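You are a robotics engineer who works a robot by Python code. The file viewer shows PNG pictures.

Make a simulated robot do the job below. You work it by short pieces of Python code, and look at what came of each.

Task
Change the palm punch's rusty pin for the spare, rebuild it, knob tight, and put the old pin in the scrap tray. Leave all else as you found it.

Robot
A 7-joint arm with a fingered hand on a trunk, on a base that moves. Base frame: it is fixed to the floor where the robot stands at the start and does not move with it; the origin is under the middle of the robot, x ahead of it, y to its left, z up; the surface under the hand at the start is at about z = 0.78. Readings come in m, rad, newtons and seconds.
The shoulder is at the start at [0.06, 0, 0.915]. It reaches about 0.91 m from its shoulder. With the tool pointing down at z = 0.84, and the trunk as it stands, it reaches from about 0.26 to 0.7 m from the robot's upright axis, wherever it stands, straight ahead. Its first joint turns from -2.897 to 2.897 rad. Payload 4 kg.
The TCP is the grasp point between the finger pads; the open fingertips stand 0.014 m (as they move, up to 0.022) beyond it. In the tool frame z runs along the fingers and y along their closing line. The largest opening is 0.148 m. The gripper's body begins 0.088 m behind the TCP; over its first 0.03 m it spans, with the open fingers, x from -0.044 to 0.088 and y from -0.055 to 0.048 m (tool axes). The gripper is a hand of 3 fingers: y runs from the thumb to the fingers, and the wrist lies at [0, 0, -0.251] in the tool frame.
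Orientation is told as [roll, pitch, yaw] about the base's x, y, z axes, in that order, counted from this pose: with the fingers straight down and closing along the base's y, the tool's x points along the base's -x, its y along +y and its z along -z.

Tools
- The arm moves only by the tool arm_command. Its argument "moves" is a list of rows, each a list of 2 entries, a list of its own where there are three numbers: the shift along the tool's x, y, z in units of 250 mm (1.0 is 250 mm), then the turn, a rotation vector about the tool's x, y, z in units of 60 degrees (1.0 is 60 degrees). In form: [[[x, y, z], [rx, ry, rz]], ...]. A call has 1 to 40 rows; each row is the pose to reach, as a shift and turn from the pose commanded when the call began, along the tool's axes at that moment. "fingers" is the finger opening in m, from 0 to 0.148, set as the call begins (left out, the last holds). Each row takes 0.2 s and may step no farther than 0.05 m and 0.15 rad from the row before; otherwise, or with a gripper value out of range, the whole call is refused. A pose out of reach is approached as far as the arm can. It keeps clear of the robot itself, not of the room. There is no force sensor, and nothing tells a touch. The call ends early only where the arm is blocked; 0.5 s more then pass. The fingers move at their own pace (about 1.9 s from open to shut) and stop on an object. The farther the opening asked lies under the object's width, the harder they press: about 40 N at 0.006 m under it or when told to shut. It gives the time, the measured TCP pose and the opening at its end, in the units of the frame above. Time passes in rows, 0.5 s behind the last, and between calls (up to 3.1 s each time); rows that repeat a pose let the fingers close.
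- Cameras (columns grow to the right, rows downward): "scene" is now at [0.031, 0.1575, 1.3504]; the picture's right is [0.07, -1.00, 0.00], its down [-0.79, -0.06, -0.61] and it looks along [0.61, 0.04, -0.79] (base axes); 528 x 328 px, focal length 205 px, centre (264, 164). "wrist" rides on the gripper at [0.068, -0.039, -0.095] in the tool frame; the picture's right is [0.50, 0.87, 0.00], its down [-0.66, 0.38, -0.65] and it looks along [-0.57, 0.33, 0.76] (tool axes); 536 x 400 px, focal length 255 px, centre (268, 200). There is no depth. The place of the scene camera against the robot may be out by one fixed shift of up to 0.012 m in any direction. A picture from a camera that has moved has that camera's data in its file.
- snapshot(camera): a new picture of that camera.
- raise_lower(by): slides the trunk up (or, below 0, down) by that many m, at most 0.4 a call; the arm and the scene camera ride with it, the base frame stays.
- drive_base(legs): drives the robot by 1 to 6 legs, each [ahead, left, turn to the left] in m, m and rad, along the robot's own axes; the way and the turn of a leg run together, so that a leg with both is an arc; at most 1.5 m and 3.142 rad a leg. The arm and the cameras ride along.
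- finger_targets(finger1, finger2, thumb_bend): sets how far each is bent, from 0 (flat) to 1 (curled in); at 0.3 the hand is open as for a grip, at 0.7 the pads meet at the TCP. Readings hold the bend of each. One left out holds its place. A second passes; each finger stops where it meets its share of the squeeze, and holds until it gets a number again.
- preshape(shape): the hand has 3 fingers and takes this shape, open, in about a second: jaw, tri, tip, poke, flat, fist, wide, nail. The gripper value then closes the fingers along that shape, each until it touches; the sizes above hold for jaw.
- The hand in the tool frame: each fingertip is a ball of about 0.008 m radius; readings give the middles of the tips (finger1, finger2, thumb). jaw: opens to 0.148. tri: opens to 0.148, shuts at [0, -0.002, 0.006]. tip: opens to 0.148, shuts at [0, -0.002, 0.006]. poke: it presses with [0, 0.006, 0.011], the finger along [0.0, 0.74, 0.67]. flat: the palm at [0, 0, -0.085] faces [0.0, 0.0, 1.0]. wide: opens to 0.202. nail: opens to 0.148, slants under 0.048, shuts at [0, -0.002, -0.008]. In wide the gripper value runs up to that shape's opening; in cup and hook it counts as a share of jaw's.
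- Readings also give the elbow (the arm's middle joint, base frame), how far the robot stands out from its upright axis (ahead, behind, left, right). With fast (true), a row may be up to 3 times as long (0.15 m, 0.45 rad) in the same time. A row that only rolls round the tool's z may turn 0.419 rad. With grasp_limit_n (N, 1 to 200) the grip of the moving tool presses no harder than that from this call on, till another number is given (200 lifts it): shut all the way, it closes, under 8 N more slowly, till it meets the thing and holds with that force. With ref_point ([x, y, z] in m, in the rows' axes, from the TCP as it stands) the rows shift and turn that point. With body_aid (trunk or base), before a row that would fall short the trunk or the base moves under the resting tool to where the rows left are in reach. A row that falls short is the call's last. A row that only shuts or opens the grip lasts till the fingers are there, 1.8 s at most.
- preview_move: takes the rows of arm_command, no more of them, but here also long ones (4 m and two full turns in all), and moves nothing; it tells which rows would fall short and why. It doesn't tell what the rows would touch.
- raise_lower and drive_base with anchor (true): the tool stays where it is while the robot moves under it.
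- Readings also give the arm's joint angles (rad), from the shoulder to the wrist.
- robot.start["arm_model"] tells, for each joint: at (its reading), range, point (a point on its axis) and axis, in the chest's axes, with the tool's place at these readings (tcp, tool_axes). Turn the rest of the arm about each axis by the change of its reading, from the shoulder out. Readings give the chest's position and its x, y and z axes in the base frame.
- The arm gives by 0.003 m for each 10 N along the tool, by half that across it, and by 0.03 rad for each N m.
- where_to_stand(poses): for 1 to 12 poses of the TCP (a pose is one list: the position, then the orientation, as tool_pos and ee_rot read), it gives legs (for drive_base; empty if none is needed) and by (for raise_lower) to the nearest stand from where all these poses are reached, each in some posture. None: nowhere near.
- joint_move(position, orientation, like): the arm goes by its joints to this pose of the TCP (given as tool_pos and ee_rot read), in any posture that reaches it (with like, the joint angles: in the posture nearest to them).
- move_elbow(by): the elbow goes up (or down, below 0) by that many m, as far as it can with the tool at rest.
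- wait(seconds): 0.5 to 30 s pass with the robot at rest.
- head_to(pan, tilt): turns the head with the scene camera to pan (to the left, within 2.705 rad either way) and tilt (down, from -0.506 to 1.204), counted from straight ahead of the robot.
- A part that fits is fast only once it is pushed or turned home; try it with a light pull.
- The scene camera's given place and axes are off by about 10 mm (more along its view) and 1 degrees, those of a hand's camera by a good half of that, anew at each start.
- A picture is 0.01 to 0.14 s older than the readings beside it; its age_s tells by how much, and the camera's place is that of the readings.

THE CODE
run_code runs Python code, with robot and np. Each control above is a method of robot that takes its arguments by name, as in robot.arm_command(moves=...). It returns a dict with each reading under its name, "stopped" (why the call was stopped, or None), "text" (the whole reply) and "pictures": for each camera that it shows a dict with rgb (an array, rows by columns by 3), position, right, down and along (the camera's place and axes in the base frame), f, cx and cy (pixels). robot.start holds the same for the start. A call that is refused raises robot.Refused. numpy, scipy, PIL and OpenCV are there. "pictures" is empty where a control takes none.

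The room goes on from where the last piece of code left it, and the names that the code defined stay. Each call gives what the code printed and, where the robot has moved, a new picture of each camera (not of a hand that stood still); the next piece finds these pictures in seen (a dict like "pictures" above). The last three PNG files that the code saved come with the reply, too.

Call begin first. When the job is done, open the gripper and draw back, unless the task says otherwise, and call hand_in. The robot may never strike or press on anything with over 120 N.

Request:
begin()

```text
The code runs in /workdir/runs/start0.
time: 0.0
tool_pos: [0.4095, 0.0144, 0.9648]
ee_rot: [0.0, 0.0, 0.0]
width: 0.1479
shape: jaw
bend: [0.3, 0.3, 0.3]
fingertips: [[0.0713, 0.0404, 0.0058], [-0.0708, 0.0407, 0.0059], [-0.0002, -0.081, 0.0057]]
joint angles: [-0.093, -0.03, -0.052, 1.827, -0.002, 1.344, -1.529]
elbow: [0.0843, 0.0035, 1.2523]
trunk travel left (down, up): [-0.35, 0.24]
robot x, y, heading: [0.0016, 0.0002, -0.002]
stands out: [0.492, 0.285, 0.334, 0.261]
chest position: [-0.0, -0.0004, 0.9144]
chest axes: [[1.0, 0.0, 0.0], [0.0, 1.0, -0.0001], [0.0, 0.0001, 1.0]]
head pan, tilt: [0.072, 0.915]
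at 0 s; pictures: scene, wrist
```

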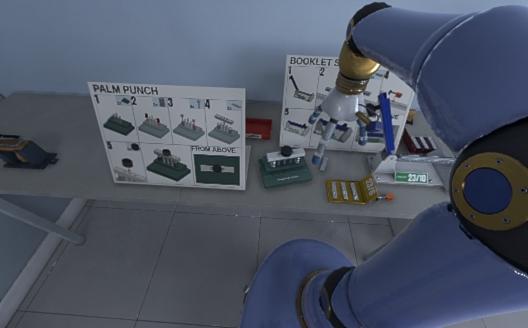

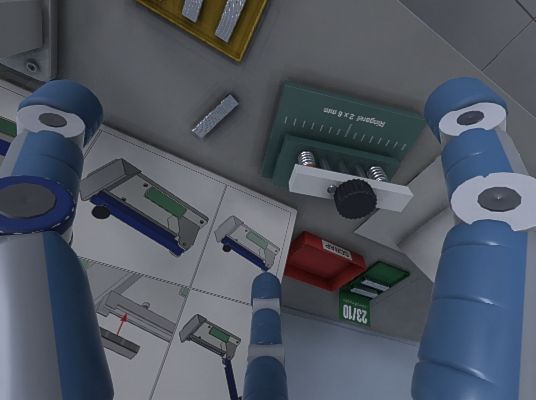

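```python
from PIL import Image
import numpy as np, cv2
print(robot.start.keys())
print(robot.start['arm_model'])
for k,p in robot.start['pictures'].items():
    print(k,{a:b for a,b in p.items() if a!='rgb'})
def up(rgb,name,box=None,s=3):
    im=Image.fromarray(np.asarray(rgb).astype(np.uint8))
    if box: im=im.crop(box)
    im=im.resize((int(im.width*s),int(im.height*s)),Image.LANCZOS); im.save(name)
up(robot.start['pictures']['scene']['rgb'],'a.png',(80,70,260,200),7)
up(robot.start['pictures']['scene']['rgb'],'b.png',(230,40,460,220),6)
up(robot.start['pictures']['wrist']['rgb'],'c.png',None,2.5)
```

```text
dict_keys(['stopped', 'text', 'time', 'tool_pos', 'ee_rot', 'width', 'shape', 'bend', 'fingertips', 'joint angles', 'elbow', 'trunk travel left (down, up)', 'robot x, y, heading', 'stands out', 'chest position', 'chest axes', 'head pan, tilt', 'pictures', 'arm_model'])
{'at': [-0.09285, -0.03002, -0.05184, 1.82701, -0.00157, 1.34443, -1.52943], 'range': [[-2.86234, 2.86234], [-1.46608, 2.05949], [-2.56563, 2.56563], [0.03491, 2.56563], [-2.86234, 2.86234], [-2.00713, 2.00713], [-3.00197, 3.00197]], 'point': [[0.06, -0.0001, -0.1617], [0.06, -0.0001, 0.0002], [0.057, -0.0004, 0.1011], [0.0864, 0.0005, 0.3377], [0.1953, 0.0049, 0.3501], [0.4095, 0.0138, 0.3008], [0.4095, 0.0138, 0.2308]], 'axis': [[0.0, 0.0001, -1.0], [-0.0926, 0.9957, 0.0001], [-0.0299, -0.0029, 0.9995], [-0.0409, 0.9992, 0.0016], [0.9737, 0.0403, -0.2243], [-0.0413, 0.9991, 0.0001], [0.0001, 0.0001, -1.0]], 'slides': [False, False, False, False, False, False, False], 'tcp': [0.4095, 0.0138, 0.0501], 'tool_axes': [[-1.0, 0.0001, -0.0001], [0.0001, 1.0, 0.0001], [0.0001, 0.0001, -1.0]]}
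scene {'position': array([0.031 , 0.1575, 1.3504]), 'right': array([ 7.170e-02, -9.974e-01,  1.000e-04]), 'down': array([-0.7901, -0.0569, -0.6103]), 'along': array([ 0.6088,  0.0437, -0.7922]), 'f': 205.3, 'cx': 264.0, 'cy': 164.0, 'age_s': 0.02}
wrist {'position': array([ 0.3417, -0.0253,  1.0604]), 'right': array([-0.5001,  0.866 , -0.0014]), 'down': array([0.6554, 0.3795, 0.653 ]), 'along': array([ 0.566 ,  0.3257, -0.7573]), 'f': 254.6, 'cx': 268.0, 'cy': 200.0, 'age_s': 0.044}
at 0 s; pictures: a.png, b.png, c.png
```

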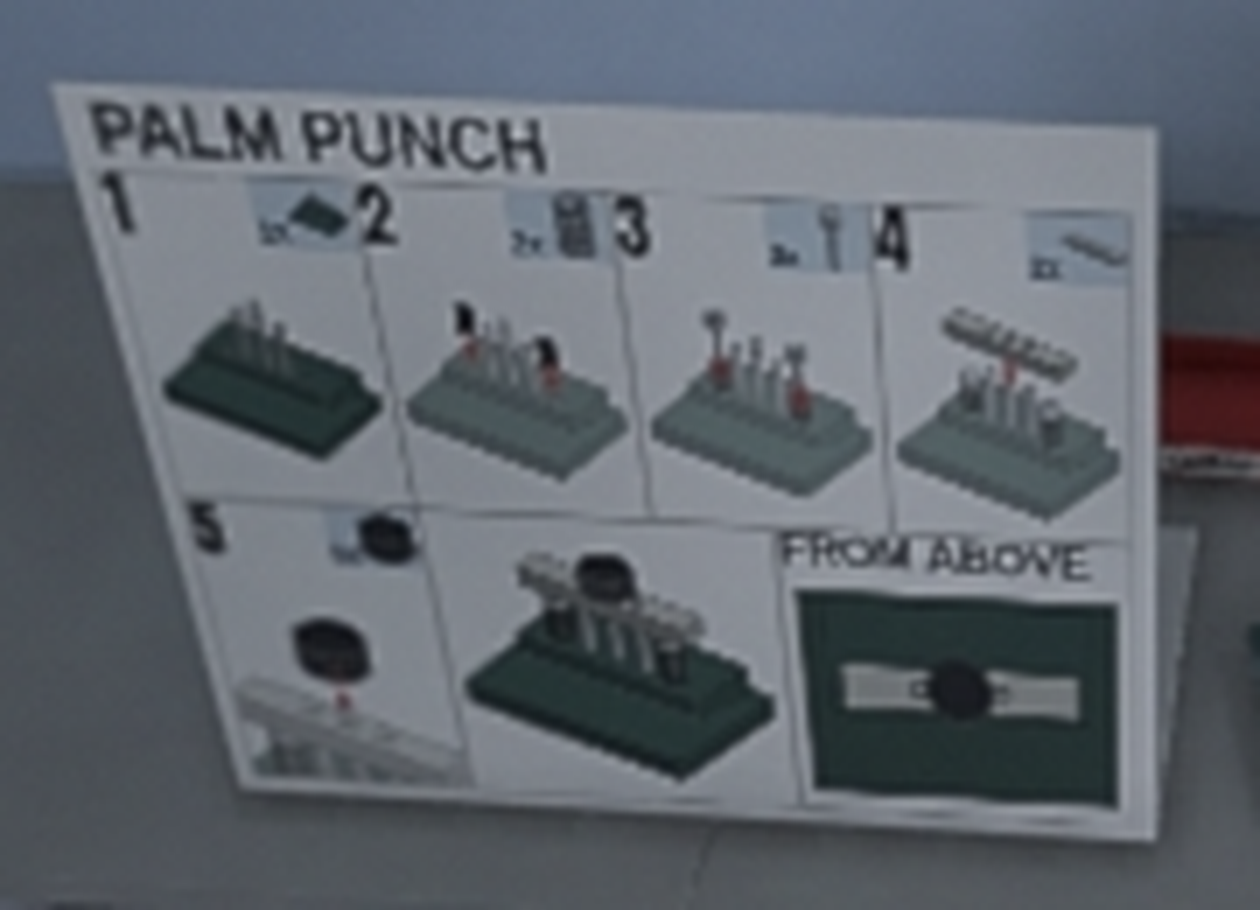

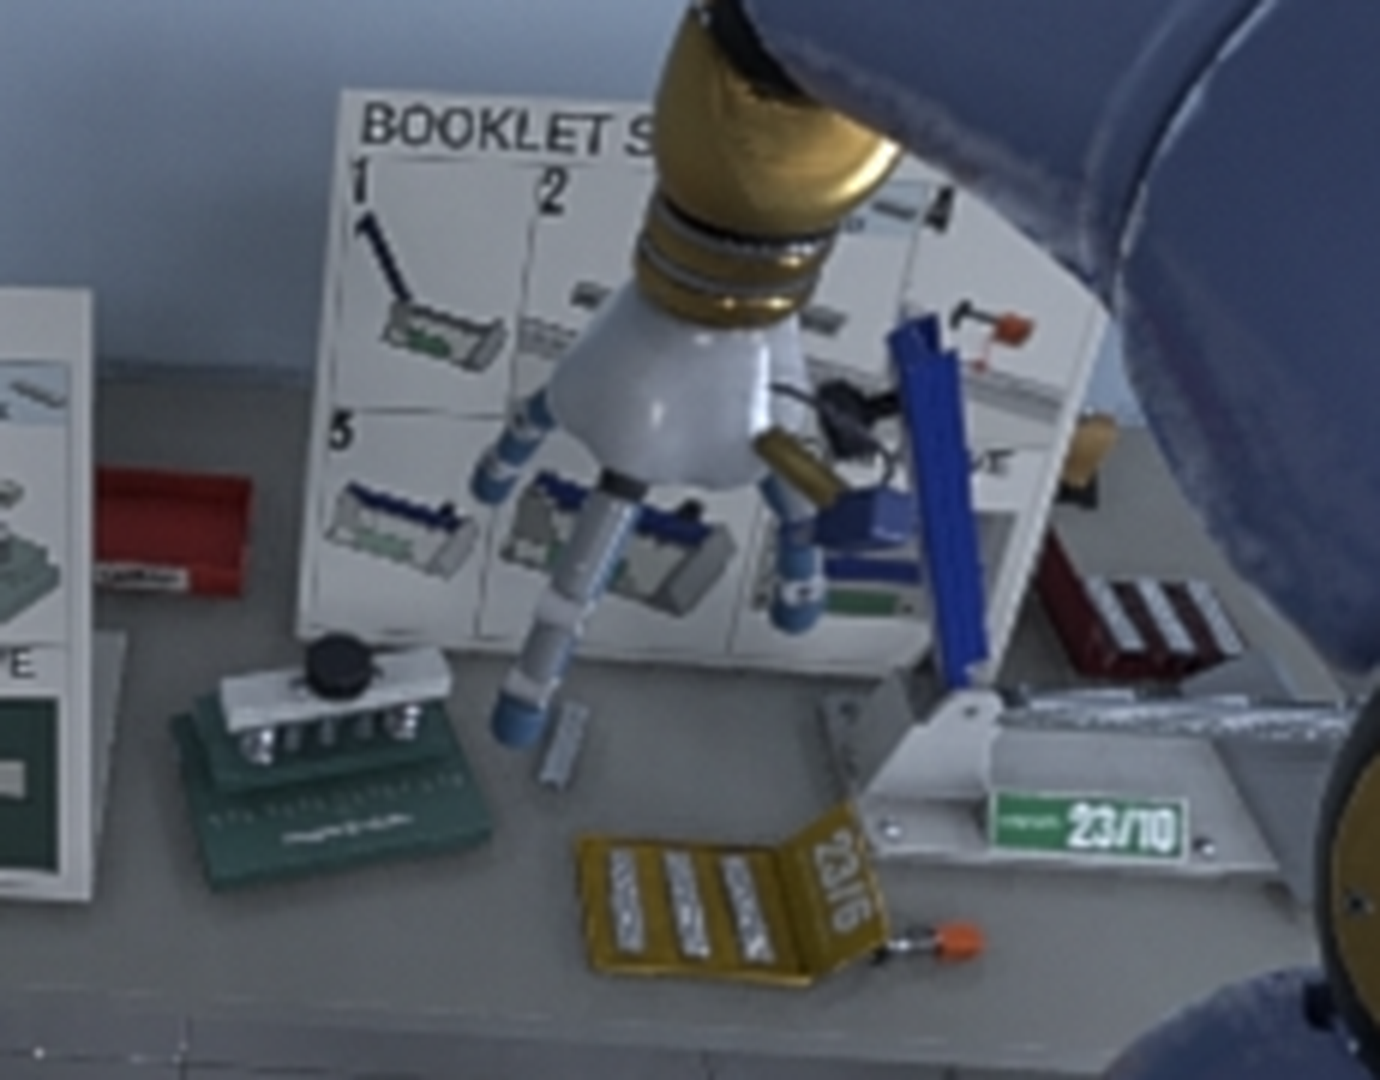

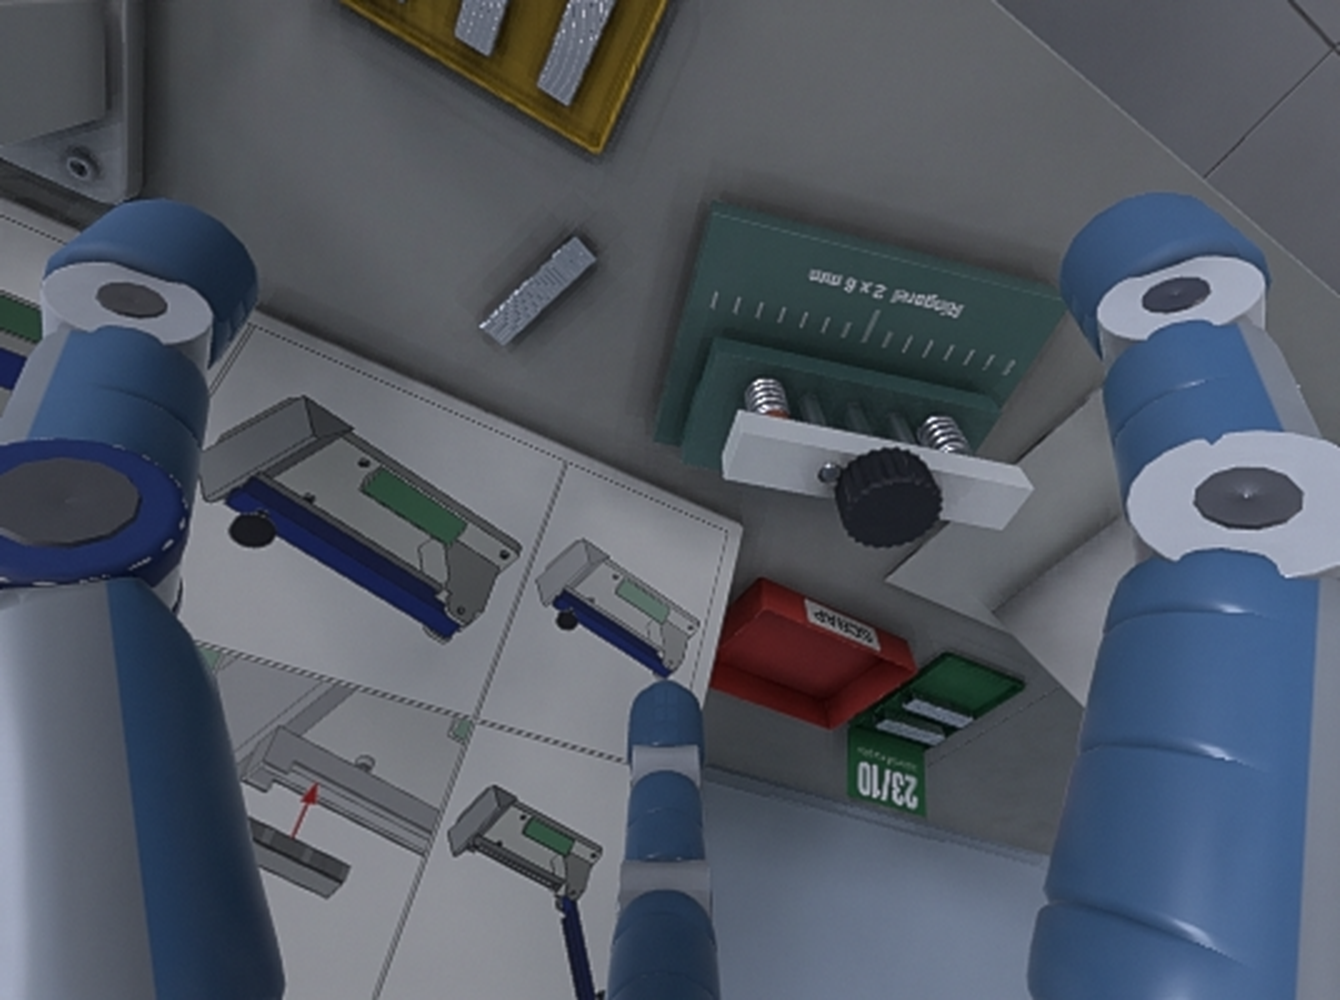

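```python
from scipy.spatial.transform import Rotation as Rot
R0=np.diag([-1.,1,-1])
def e2R(e): return Rot.from_euler('xyz',e).as_matrix()@R0
def R2e(R): return Rot.from_matrix(R@R0.T).as_euler('xyz')
def ray(p,u,v):
    d=np.array(p['along'])+np.array(p['right'])*(u-p['cx'])/p['f']+np.array(p['down'])*(v-p['cy'])/p['f']
    return np.array(p['position']),d/np.linalg.norm(d)
def onz(p,u,v,z):
    o,d=ray(p,u,v); return o+d*(z-o[2])/d[2]
def proj(p,X):
    d=np.array(X)-np.array(p['position']); z=d@p['along']
    return np.array([p['cx']+p['f']*(d@p['right'])/z,p['cy']+p['f']*(d@p['down'])/z])
def tri(obs):
    A=np.zeros((3,3));b=np.zeros(3)
    for p,u,v in obs:
        o,d=ray(p,u,v); M=np.eye(3)-np.outer(d,d); A+=M;b+=M@o
    X=np.linalg.solve(A,b)
    return X,[np.round(proj(p,X)-[u,v],1) for p,u,v in obs]
np.set_printoptions(precision=4,suppress=True)
S0=robot.start['pictures']['scene'];W0=robot.start['pictures']['wrist']
r=robot.head_to(pan=0.7,tilt=0.8); print(r['text']); print(r['pictures'].keys())
r=robot.snapshot(camera='scene'); SL=r['pictures']['scene']; up(SL['rgb'],'a.png',None,2.5)
r=robot.head_to(pan=-0.7,tilt=0.8)
r=robot.snapshot(camera='scene'); SR=r['pictures']['scene']; up(SR['rgb'],'b.png',None,2.5)
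r=robot.head_to(pan=0.07,tilt=0.9)
for n,(u,v) in dict(pb_l=(114,182),pb_r=(245,190),bb_l=(280,146),punch_fl=(265,188),punch_fr=(312,179),scrap=(271,139),edge=(240,205),edge2=(400,217)).items():
    print(n,onz(S0,u,v,0.78))
```

```text
time: 1.4
tool_pos: [0.4095, 0.0144, 0.9648]
ee_rot: [0.0, 0.0, 0.0]
width: 0.1479
shape: jaw
bend: [0.3, 0.3, 0.3]
fingertips: [[0.0713, 0.0404, 0.0058], [-0.0708, 0.0407, 0.0059], [-0.0002, -0.081, 0.0057]]
joint angles: [-0.093, -0.03, -0.052, 1.827, -0.002, 1.344, -1.529]
elbow: [0.0843, 0.0035, 1.2523]
trunk travel left (down, up): [-0.35, 0.24]
robot x, y, heading: [0.0016, 0.0002, -0.002]
stands out: [0.492, 0.285, 0.33, 0.261]
chest position: [-0.0, -0.0004, 0.9144]
chest axes: [[1.0, 0.0, 0.0], [0.0, 1.0, -0.0001], [0.0, 0.0001, 1.0]]
head pan, tilt: [0.698, 0.801]
dict_keys([])
pb_l [0.3595 0.6751 0.78  ]
pb_r [0.3604 0.242  0.78  ]
bb_l [0.5589 0.1351 0.78  ]
punch_fl [0.3724 0.1788 0.78  ]
punch_fr [0.4181 0.0255 0.78  ]
scrap [0.5931 0.1707 0.78  ]
edge [0.3072 0.2504 0.78  ]
edge2 [ 0.3027 -0.2219  0.78  ]
at 5 s; pictures: scene, wrist, a.png, b.png
```

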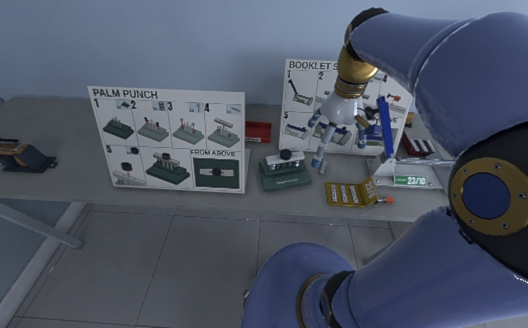

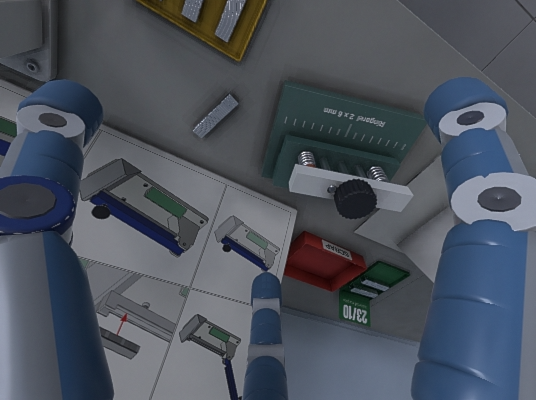

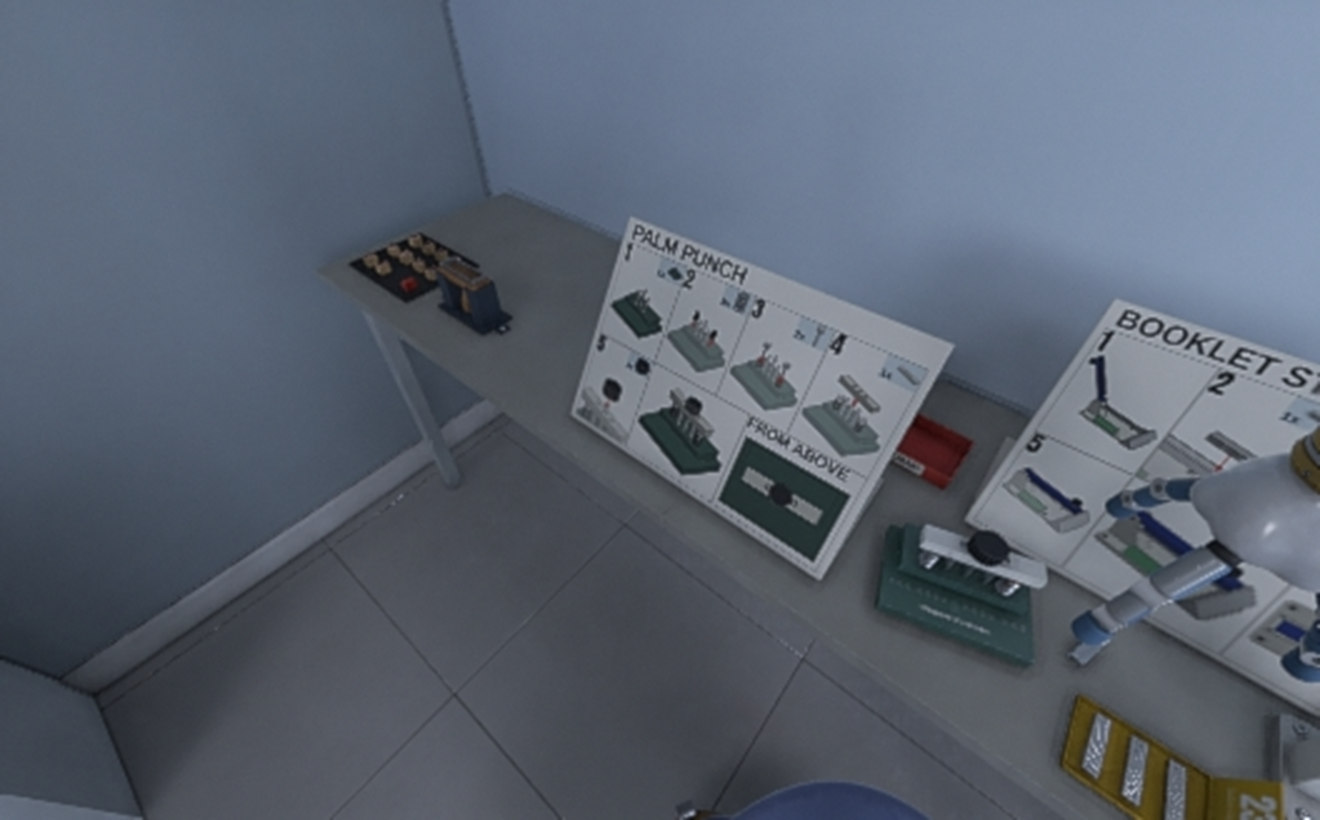

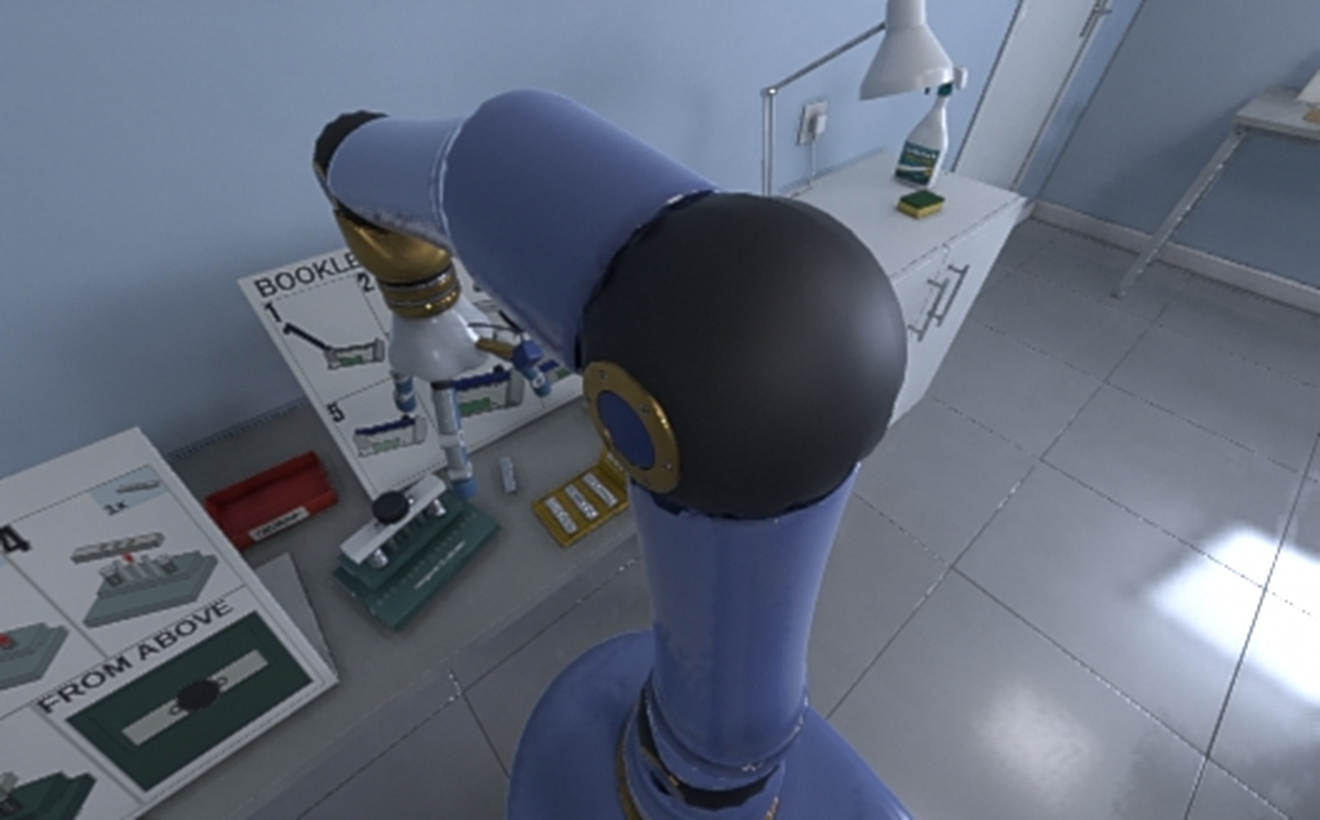

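```python
print(SL['position'],SR['position'])
print('pb top right',tri([(S0,245.3,88.3),(SL,953/2.5,345/2.5),(SR,138/2.5,428/2.5)]))
print('pb bot right',tri([(S0,245,190),(SL,820/2.5,578/2.5),(SR,339/2.5,682/2.5)]))
print('pb top left',tri([(S0,87.5,82),(SL,631/2.5,218/2.5)]))
print('bb top left',tri([(S0,287,55),(SL,1116/2.5,299/2.5),(SR,238/2.5,280/2.5)]))
print('bb bot left',tri([(S0,279.5,146),(SL,966/2.5,522/2.5),(W0,741/2.5,524/2.5)]))
print('knob',tri([(S0,286.3,150.5),(SL,990/2.5,545/2.5),(SR,390/2.5,503/2.5),(W0,887/2.5,505/2.5)]))
print('punch fr',tri([(S0,312,178.5),(SL,1034/2.5,660/2.5),(SR,500/2.5,526/2.5),(W0,716/2.5,203/2.5)]))
state={'r':r}
def pose():
    r=state['r']; return np.array(r['tool_pos']),e2R(r['ee_rot'])
cmd={'p':np.array(r['tool_pos']),'R':e2R(r['ee_rot'])}
def rows_for(targets,step=0.03,astep=0.12):
    p0,Ra=cmd['p'],cmd['R']; rows=[]; pp,RR=p0,Ra
    for (p,R) in targets:
        p=np.array(p,float)
        rv=Rot.from_matrix(RR.T@R).as_rotvec()
        n=max(1,int(np.ceil(max(np.linalg.norm(p-pp)/step,np.linalg.norm(rv)/astep)-1e-6)))
        for i in range(1,n+1):
            pi=pp+(p-pp)*i/n; Ri=RR@Rot.from_rotvec(rv*i/n).as_matrix()
            rows.append((pi,Ri))
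        pp,RR=p,R
    return rows
def enc(rows):
    p0,Ra=cmd['p'],cmd['R']
    return [[(Ra.T@(p-p0)/0.25).tolist(),(Rot.from_matrix(Ra.T@R).as_rotvec()/(np.pi/3)).tolist()] for p,R in rows]
def show(r):
    print('t',r['time'],'pos',np.round(r['tool_pos'],4),'rot',np.round(r['ee_rot'],3),'w',r['width'],'stopped',r['stopped'],'q',r['joint angles'])
def path(targets,step=0.03,astep=0.12,hold=0,quiet=False,**kw):
    rows=rows_for(targets,step,astep); rows+= [rows[-1]]*hold
    while rows:
        ch,rows=rows[:40],rows[40:]
        r=robot.arm_command(moves=enc(ch),**kw); state['r']=r
        cmd['p'],cmd['R']=ch[-1]
        err=np.linalg.norm(np.array(r['tool_pos'])-cmd['p'])
        if r['stopped'] or err>0.006:
            print('!!',err,r['text']); break
    if not quiet: show(r)
    return r
def go(p=None,R=None,**kw):
    return path([(cmd['p'] if p is None else p,cmd['R'] if R is None else R)],**kw)
def sync(r):
    state['r']=r; cmd['p']=np.array(r['tool_pos']); cmd['R']=e2R(r['ee_rot'])
def snap(c='wrist'):
    return robot.snapshot(camera=c)['pictures'][c]
```

```text
[0.0162 0.2149 1.3612] [0.0162 0.0868 1.3614]
pb top right (array([0.5823, 0.2542, 0.9989]), [array([-0.2,  0.5]), array([ 1.1, -1.4]), array([0.9, 1.2])])
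pb bot right (array([0.4123, 0.2556, 0.6899]), [array([-0.1,  0. ]), array([ 0.5, -0.7]), array([0.4, 0.8])])
pb top left (array([0.5606, 0.727 , 1.01  ]), [array([0.1, 1.1]), array([ 0.4, -0.8])])
bb top left (array([0.8069, 0.1288, 1.0002]), [array([ 0.1, -0.1]), array([ 1.2, -1.6]), array([0.9, 1.8])])
bb bot left (array([0.5455, 0.1395, 0.7864]), [array([-0.7,  1.4]), array([ 1.2, -0.2]), array([-0.6,  2. ])])
knob (array([0.4394, 0.1183, 0.8894]), [array([0.6, 0.4]), array([4.3, 1.2]), array([-2.8,  4.6]), array([-3.5,  5.5])])
punch fr (array([0.402 , 0.0284, 0.8036]), [array([0.8, 0.6]), array([4. , 2.9]), array([-2.2,  2.6]), array([-1.1,  7.3])])
at 5 s; pictures: none, as the robot has not moved
```

```python
go([0.40,0.0144,1.10]); W1=snap()
go([0.42,0.15,1.15]); W2=snap()
up(W1['rgb'],'a.png',None,2.5);up(W2['rgb'],'b.png',None,2.5)
```

```text
t 6.3 pos [0.3981 0.0132 1.101 ] rot [ 0.    -0.002  0.   ] w 0.1479 stopped None q [-0.093, -0.023, -0.049, 1.396, -0.002, 1.766, -1.527]
t 7.8 pos [0.4191 0.1513 1.1496] rot [-0.003 -0.002 -0.002] w 0.1479 stopped None q [-0.311, 0.225, 0.126, 0.929, -0.033, 1.99, -1.15]
at 8 s; pictures: scene, wrist, a.png, b.png
```

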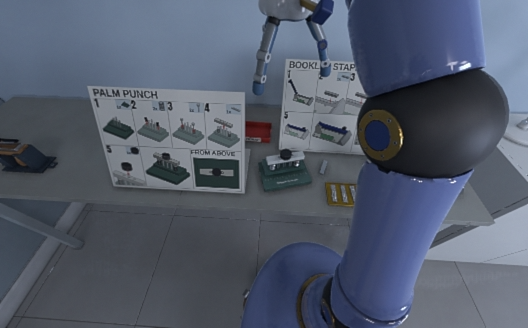

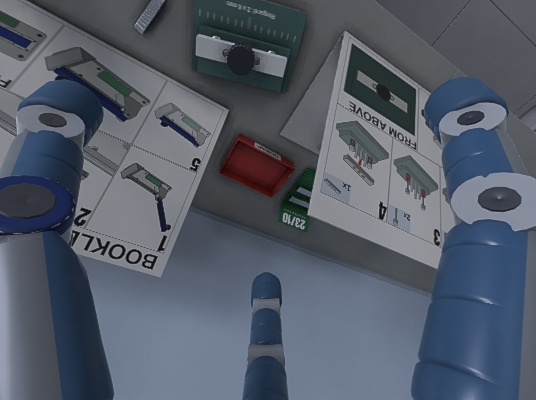

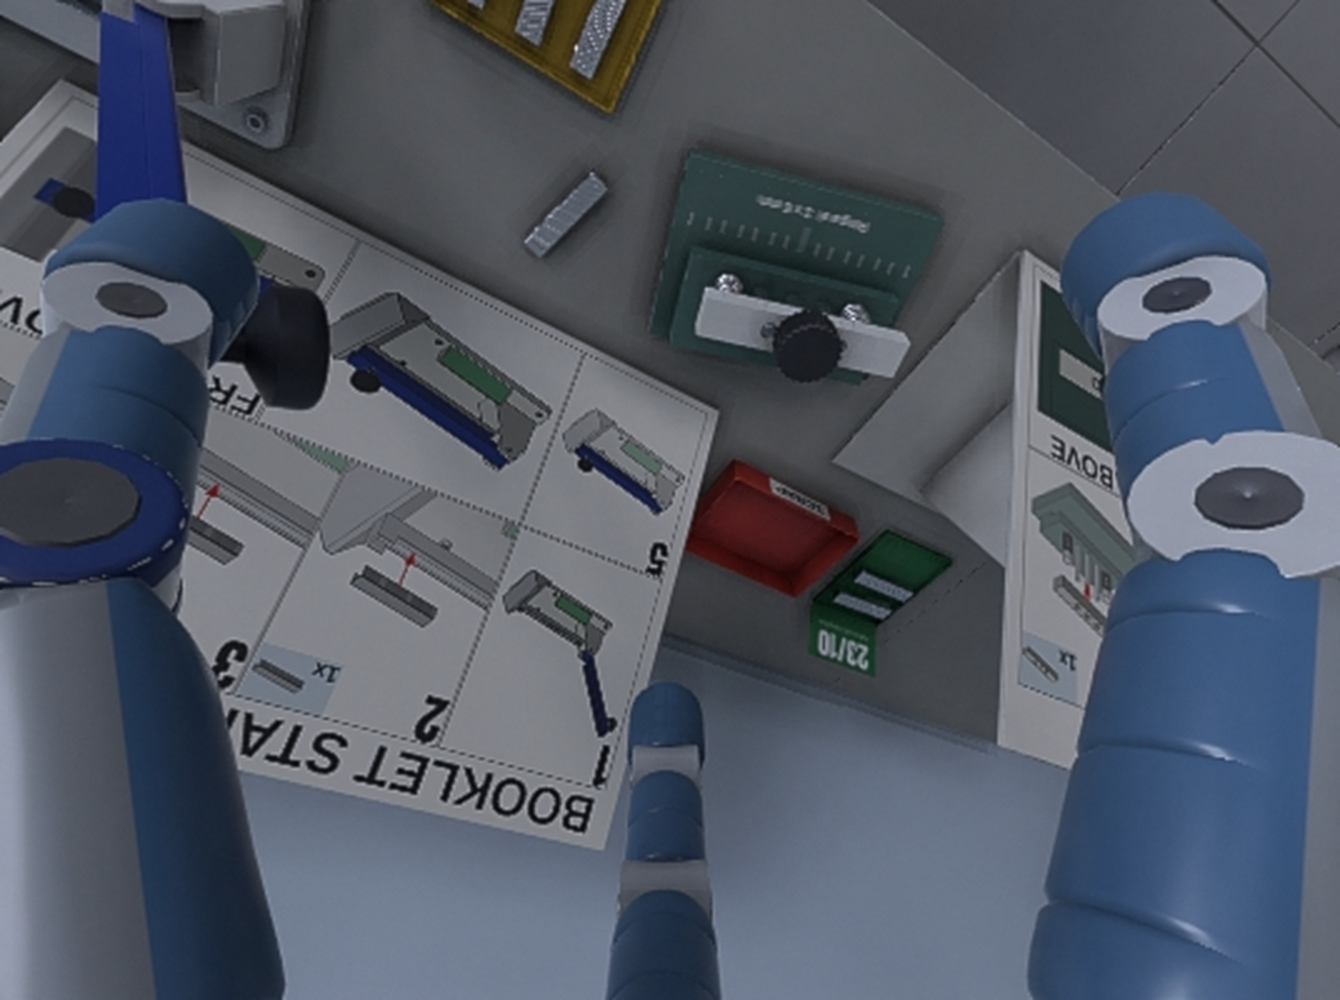

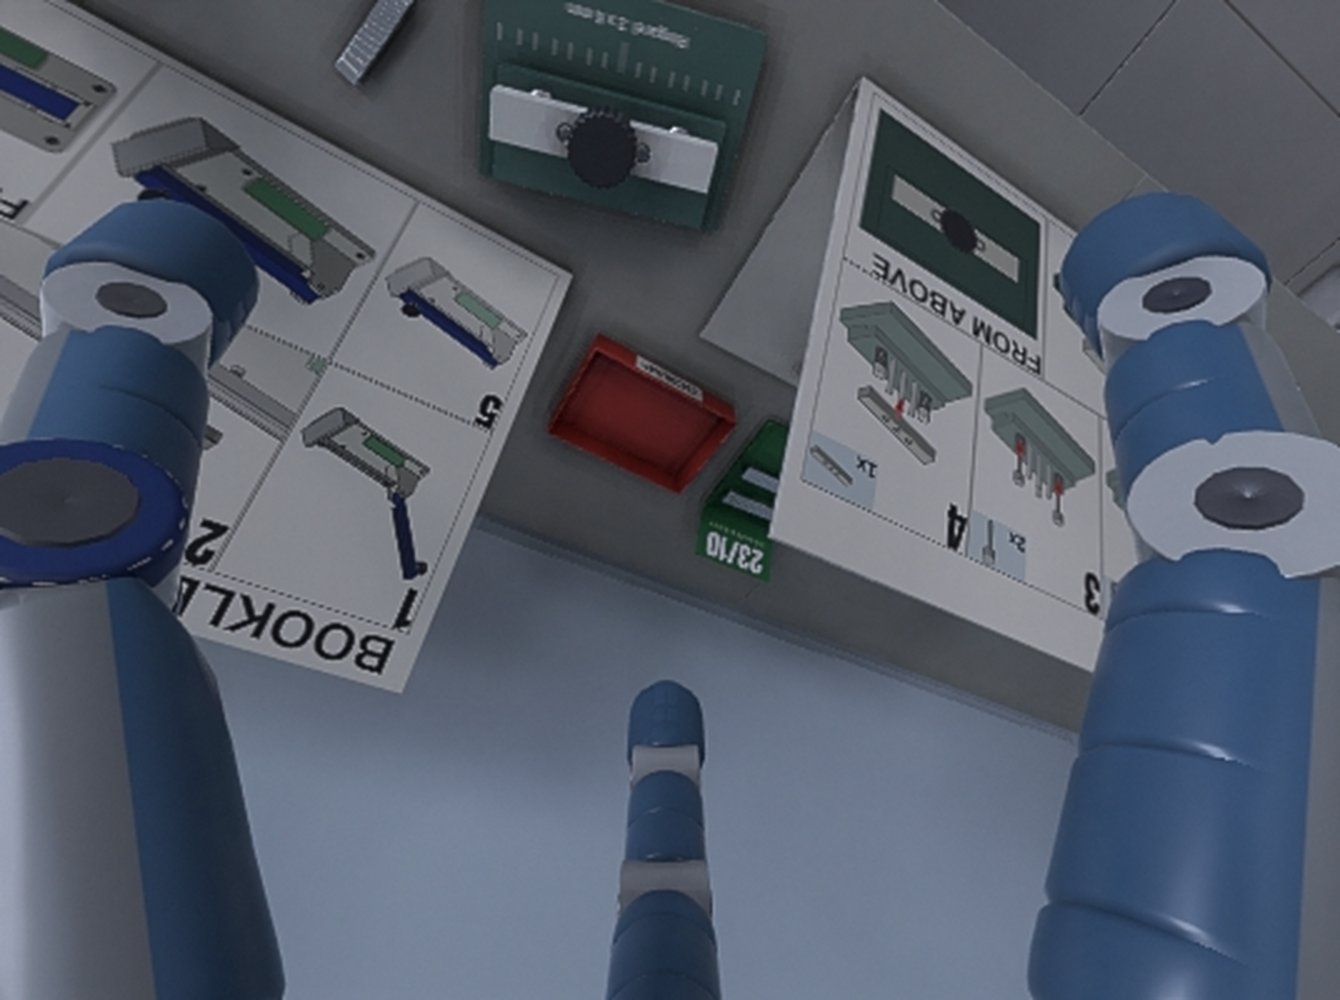

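```python
def T(*obs,s=2.5):
    X,e=tri([(p,u/s,v/s) for p,u,v in obs]); return np.round(X,4),[x.tolist() for x in e]
print('bb bl',T((W0,741,524),(W1,719,410),(W2,572,273)))
print('bb tl',T((W1,603,849),(W2,403,692)))
print('pb br',T((W1,1025,250),(W2,864,78)))
print('pb tr',T((W1,997,745),(W2,768,538)))
print('pb foot',T((W0,888,579),(W1,833,459),(W2,701,335)))
print('knob',T((W0,887,505),(W1,807,349),(W2,601,153)))
print('scrap c',T((W0,762,579),(W1,734,461),(W2,600,335)),T((W0,831,728),(W1,803,597),(W2,680,492)))
print('punch',T((W0,716,203),(W1,693,151)))
r=robot.raise_lower(by=0.15); sync(r); show(r)
cmd['R']=e2R([0,0,0])
go([0.42,-0.25,1.25]); W3=snap()
go([0.42,-0.45,1.25]); W4=snap()
up(W3['rgb'],'a.png',None,2.5);up(W4['rgb'],'b.png',None,2.5)
```

```text
bb bl (array([0.5407, 0.1377, 0.788 ]), [[0.4, 0.3], [-0.6, -0.0], [0.3, -0.2]])
bb tl (array([0.6908, 0.1381, 1.05  ]), [[-0.2, 0.3], [0.2, -0.3]])
pb br (array([0.3439, 0.2407, 0.7893]), [[-0.3, 0.3], [0.3, -0.4]])
pb tr (array([0.4954, 0.243 , 1.0488]), [[-0.5, 0.5], [0.5, -0.5]])
pb foot (array([0.5346, 0.2442, 0.7874]), [[-0.6, 0.2], [0.0, 0.4], [0.5, -0.6]])
knob (array([0.4355, 0.1198, 0.8852]), [[-0.5, 0.3], [-0.6, 0.7], [0.8, -1.1]])
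scrap c (array([0.5757, 0.1765, 0.7859]), [[-0.3, 0.2], [0.2, -0.1], [0.1, -0.1]]) (array([0.6616, 0.3012, 0.8122]), [[1.5, 0.6], [-2.1, -0.1], [0.9, -0.3]])
punch (array([0.4048, 0.0344, 0.7607]), [[0.1, -0.1], [-0.1, 0.0]])
t 10.2 pos [0.4213 0.1496 1.299 ] rot [ 0.001  0.    -0.001] w 0.1479 stopped None q [-0.307, 0.225, 0.126, 0.93, -0.031, 1.99, -1.152]
t 13.4 pos [ 0.4193 -0.2493  1.2514] rot [ 0.003  0.    -0.001] w 0.1479 stopped None q [0.431, 0.323, -0.276, 0.958, 0.093, 1.873, -2.239]
!! 0.11620503431435321 time: 14.7
tool_pos: [0.4194, -0.3338, 1.2491]
ee_rot: [0.001, 0.0, -0.001]
width: 0.1479
shape: jaw
bend: [0.3, 0.3, 0.3]
fingertips: [[0.0713, 0.0404, 0.0058], [-0.0708, 0.0407, 0.0059], [-0.0002, -0.081, 0.0057]]
joint angles: [0.726, 0.578, -0.065, 0.543, 0.04, 2.021, -2.334]
elbow: [0.2173, -0.1429, 1.3257]
out of reach, approached as far as the arm can: row 4 (row 4: joint 6 at its end (1 is at the shoulder); short by 0.029 m and 0.0 rad)
joints allow a turn about the tool's z of: [5.411, -0.698]
trunk travel left (down, up): [-0.5, 0.09]
robot x, y, heading: [0.0016, 0.0002, -0.002]
stands out: [0.502, 0.285, 0.334, 0.424]
chest position: [0.0, -0.0007, 1.0642]
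chest axes: [[1.0, 0.0, -0.0001], [0.0, 1.0, -0.0002], [0.0001, 0.0002, 1.0]]
head pan, tilt: [0.068, 0.901]
t 14.7 pos [ 0.4194 -0.3338  1.2491] rot [ 0.001  0.    -0.001] w 0.1479 stopped None q [0.726, 0.578, -0.065, 0.543, 0.04, 2.021, -2.334]
at 15 s; pictures: scene, wrist, a.png, b.png
```

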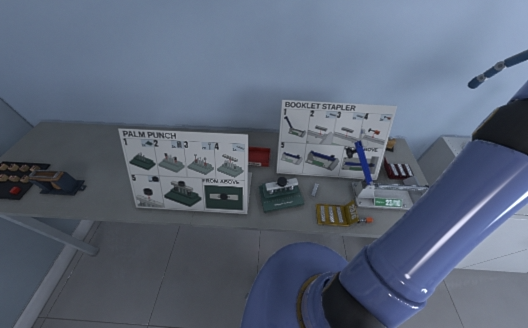

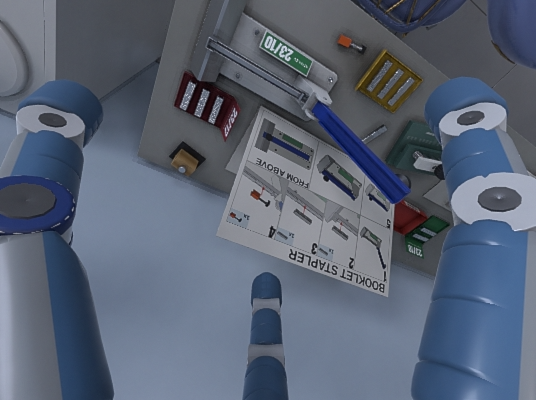

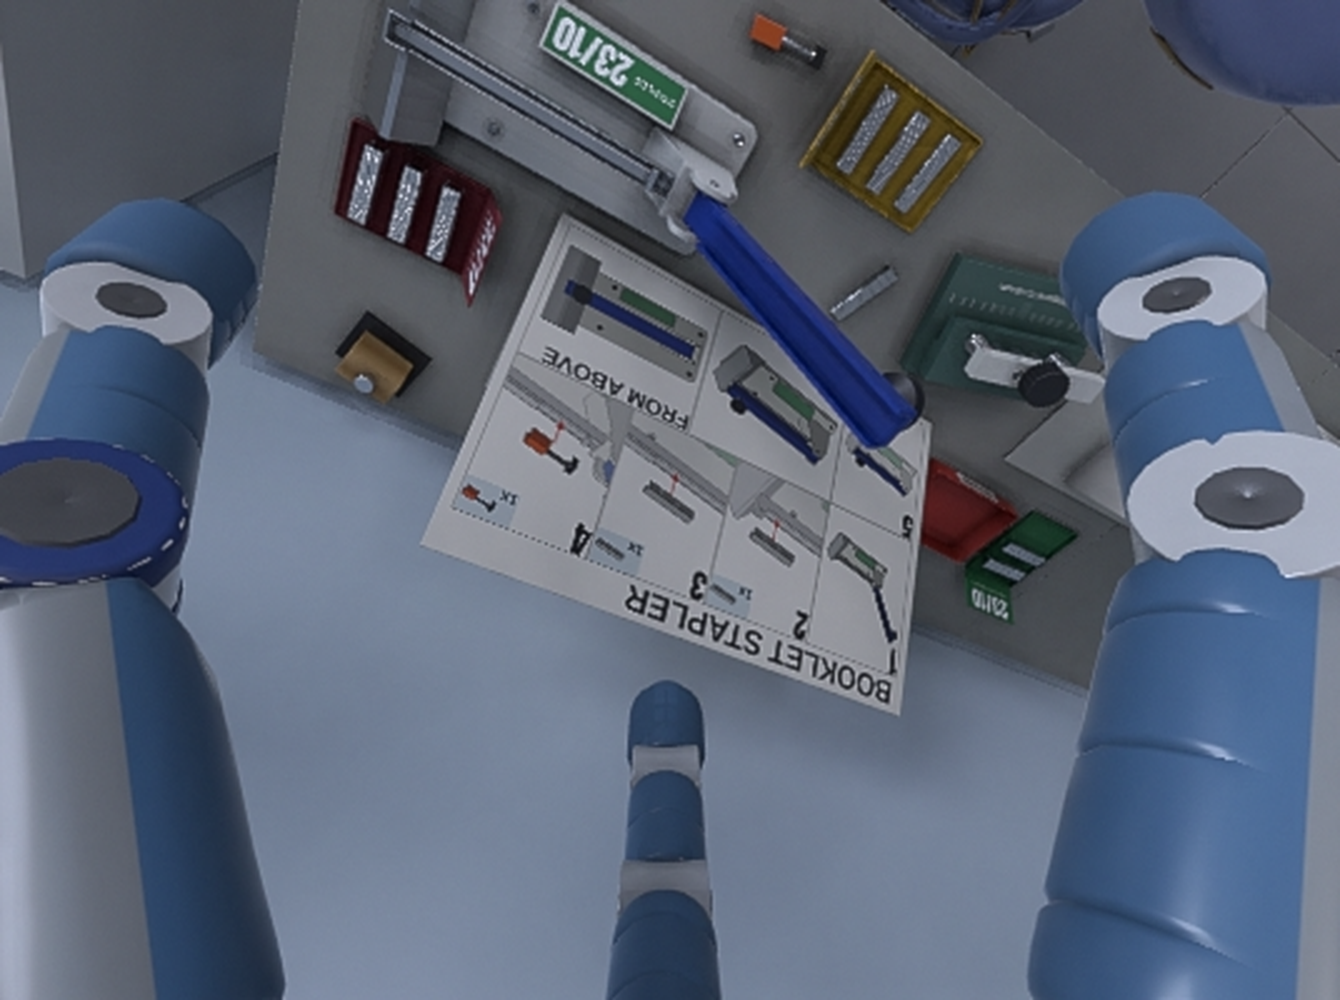

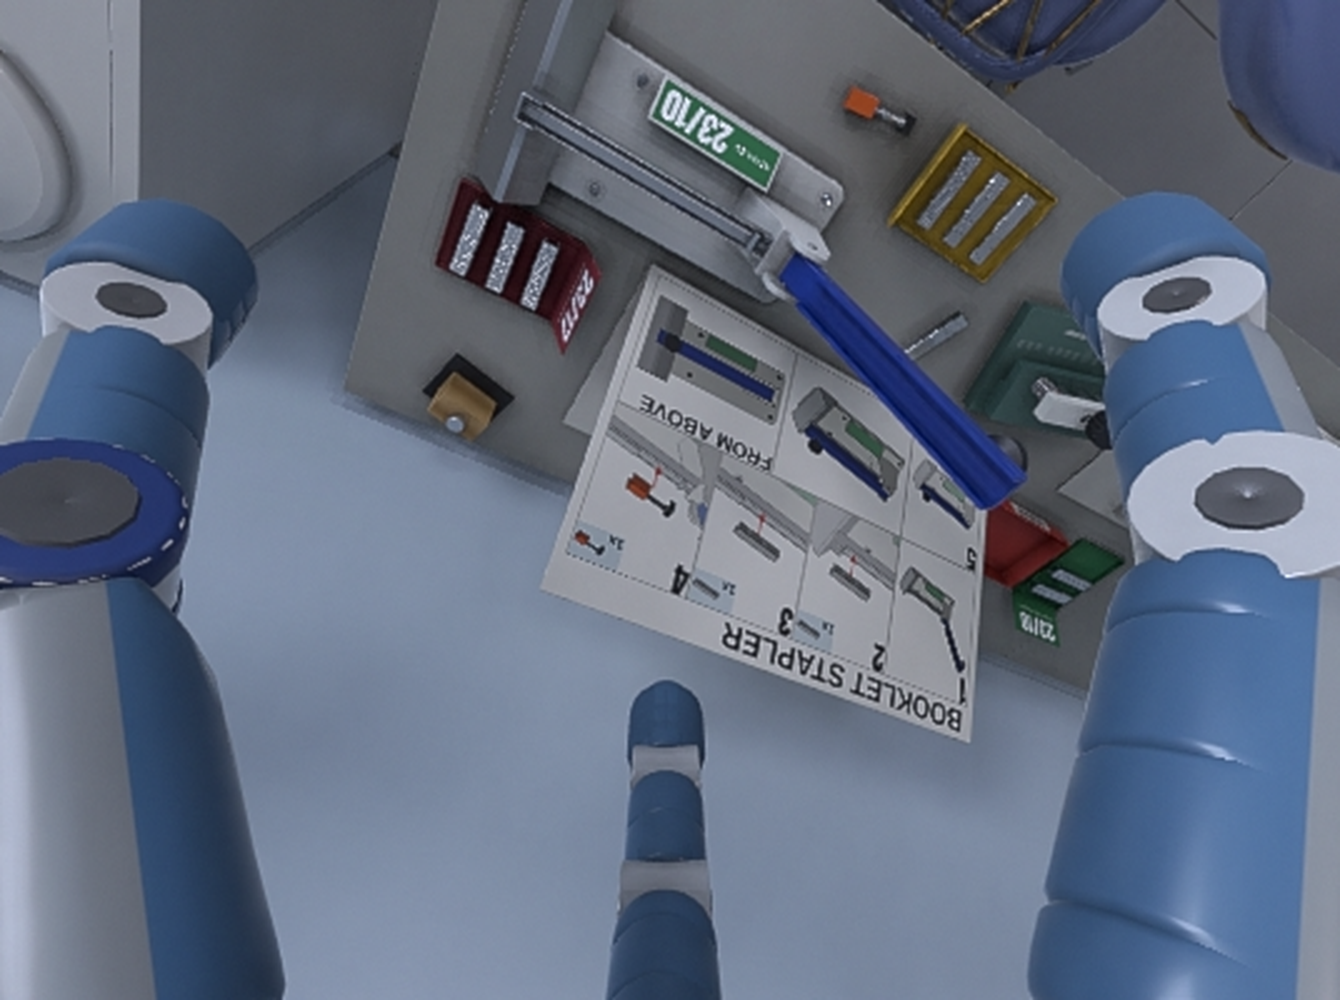

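```python
sync(state['r']); cmd['R']=e2R([0,0,0])
print('spare',T((W3,364,384),(W4,455,425)))
print('holder base',T((W3,368,311),(W4,458,353)),T((W3,432,359),(W4,514,398)))
print('lever top',T((W3,880,447),(W4,990,508)),T((W3,915,418),(W4,1026,478)))
print('lever bottom',T((W3,686,220),(W4,780,278)))
print('bb tr',T((W3,422,545),(W4,542,589)),'br',T((W3,566,213),(W4,653,265)))
print('table corner',T((W3,252,350),(W4,345,388)))
for n,(u,v) in dict(y1=(873,50),y2=(983,143),y3=(912,232),y4=(800,166),st1=(835,315),st2=(895,270),org=(790,45)).items(): print(n,onz(W3,u/2.5,v/2.5,0.78))
S1=seen['scene']
up(W3['rgb'],'a.png',(120,110,190,180),12)
up(S1['rgb'],'b.png',(240,120,440,240),7)
```

```text
spare (array([ 0.7483, -0.3786,  0.8405]), [[-0.1, 0.1], [0.1, -0.2]])
holder base (array([ 0.7095, -0.4027,  0.7856]), [[0.1, -0.2], [-0.1, 0.1]]) (array([ 0.7306, -0.3373,  0.7838]), [[-0.0, 0.1], [0.0, -0.1]])
lever top (array([ 0.4729, -0.0828,  1.0616]), [[0.2, -0.3], [-0.2, 0.3]]) (array([ 0.4508, -0.0737,  1.0529]), [[0.7, -1.1], [-0.7, 1.0]])
lever bottom (array([ 0.4764, -0.2006,  0.8523]), [[0.1, -0.1], [-0.1, 0.1]])
bb tr (array([ 0.6895, -0.2808,  1.0481]), [[0.2, -0.4], [-0.1, 0.3]]) br (array([ 0.5439, -0.2787,  0.7723]), [[-0.1, 0.2], [0.1, -0.2]])
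table corner (array([ 0.7982, -0.4874,  0.7942]), [[0.2, -0.3], [-0.1, 0.3]])
y1 [ 0.3246 -0.1304  0.78  ]
y2 [ 0.3271 -0.0135  0.78  ]
y3 [ 0.4061 -0.0134  0.78  ]
y4 [ 0.4129 -0.1292  0.78  ]
st1 [ 0.4985 -0.0221  0.78  ]
st2 [ 0.4383 -0.003   0.78  ]
org [ 0.3525 -0.1849  0.78  ]
at 15 s; pictures: a.png, b.png
```

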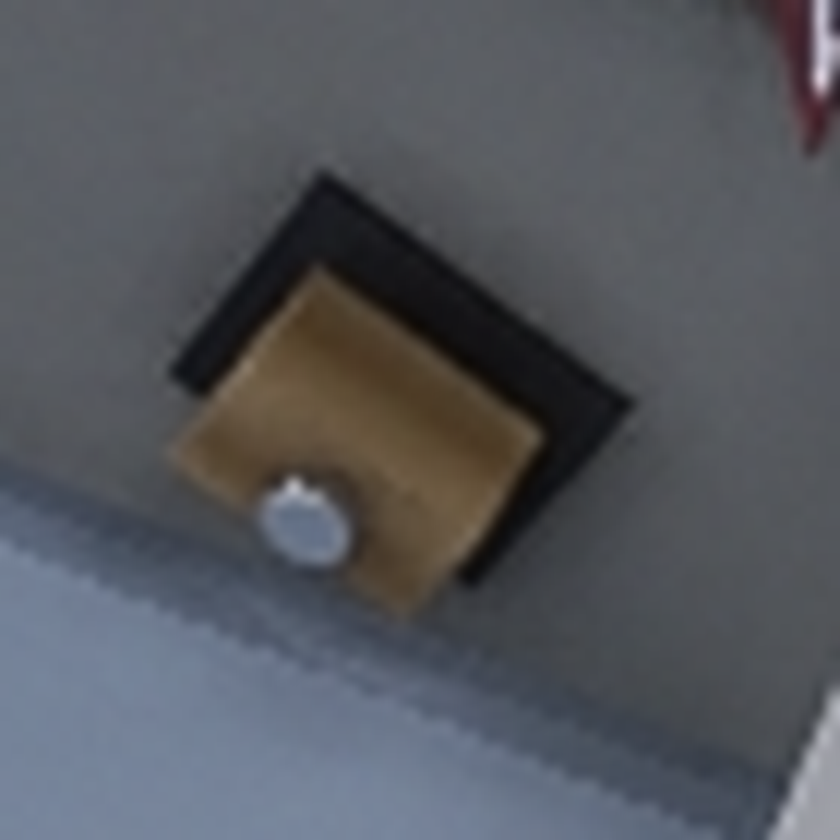

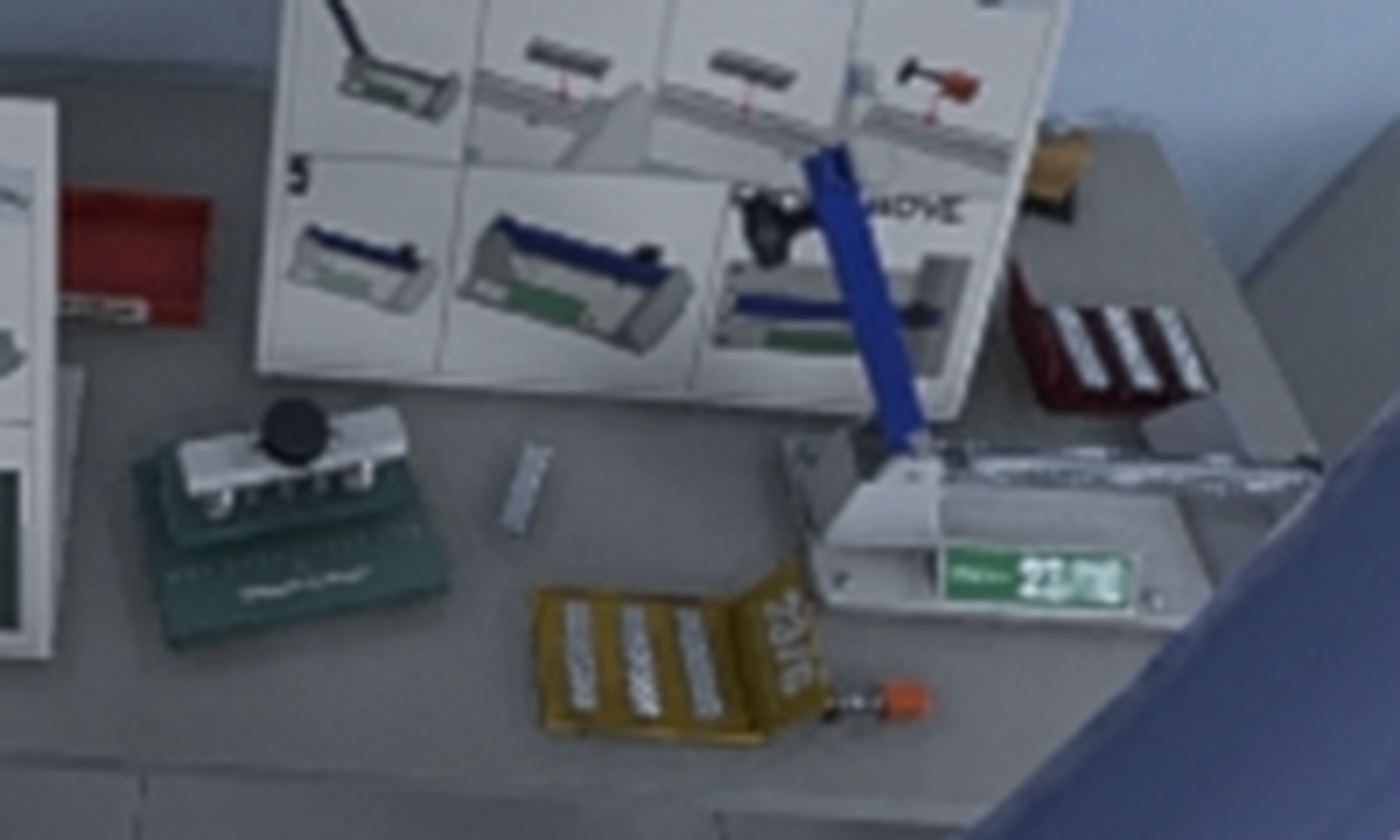

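```python
go([0.40,-0.15,1.22]); go([0.36,0.2,1.2],e2R([0,0,-0.52]))
r=robot.raise_lower(by=-0.1); sync(r); show(r)
go([0.35,0.36,1.05],e2R([0,0,-0.52])); W5=snap()
go([0.35,0.55,1.05],e2R([0,0,-0.52])); W6=snap()
up(W5['rgb'][::-1,::-1],'a.png',None,2.5);up(W6['rgb'][::-1,::-1],'b.png',None,2.5)
```

```text
t 16.4 pos [ 0.399  -0.1497  1.2208] rot [-0.004 -0.004  0.   ] w 0.1479 stopped None q [0.452, 0.047, 0.038, 1.412, -0.005, 1.679, -1.984]
t 19.4 pos [0.3602 0.2021 1.1982] rot [-0.004 -0.005 -0.52 ] w 0.1479 stopped None q [-0.005, 0.016, 0.6, 1.52, -0.016, 1.611, -0.445]
t 21.1 pos [0.3608 0.2015 1.0999] rot [-0.002 -0.001 -0.522] w 0.1479 stopped None q [0.04, 0.014, 0.642, 1.52, -0.012, 1.611, -0.449]
t 22.8 pos [0.3497 0.36   1.048 ] rot [-0.006 -0.002 -0.522] w 0.1479 stopped None q [-0.337, 0.398, 0.813, 1.295, -0.288, 1.571, 0.061]
!! 0.05365827056475083 time: 24.6
tool_pos: [0.348, 0.4965, 1.0464]
ee_rot: [-0.001, -0.002, -0.521]
width: 0.1479
shape: jaw
bend: [0.3, 0.3, 0.3]
fingertips: [[0.0713, 0.0404, 0.0058], [-0.0708, 0.0407, 0.0059], [-0.0002, -0.081, 0.0057]]
joint angles: [-0.953, 0.941, 0.656, 0.269, -0.569, 1.983, 0.08]
elbow: [0.2103, 0.2473, 1.1391]
out of reach, approached as far as the arm can: row 6 (row 6: joint 6 at its end (1 is at the shoulder); short by 0.027 m and 0.0 rad)
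joints allow a turn about the tool's z of: [2.967, -3.142]
trunk travel left (down, up): [-0.4, 0.19]
robot x, y, heading: [0.0016, 0.0002, -0.002]
stands out: [0.439, 0.285, 0.579, 0.261]
chest position: [0.0005, -0.0004, 0.9654]
chest axes: [[1.0, 0.0001, 0.0], [-0.0001, 1.0, -0.0001], [0.0, 0.0001, 1.0]]
head pan, tilt: [0.068, 0.901]
t 24.6 pos [0.348  0.4965 1.0464] rot [-0.001 -0.002 -0.521] w 0.1479 stopped None q [-0.953, 0.941, 0.656, 0.269, -0.569, 1.983, 0.08]
at 25 s; pictures: scene, wrist, a.png, b.png
```

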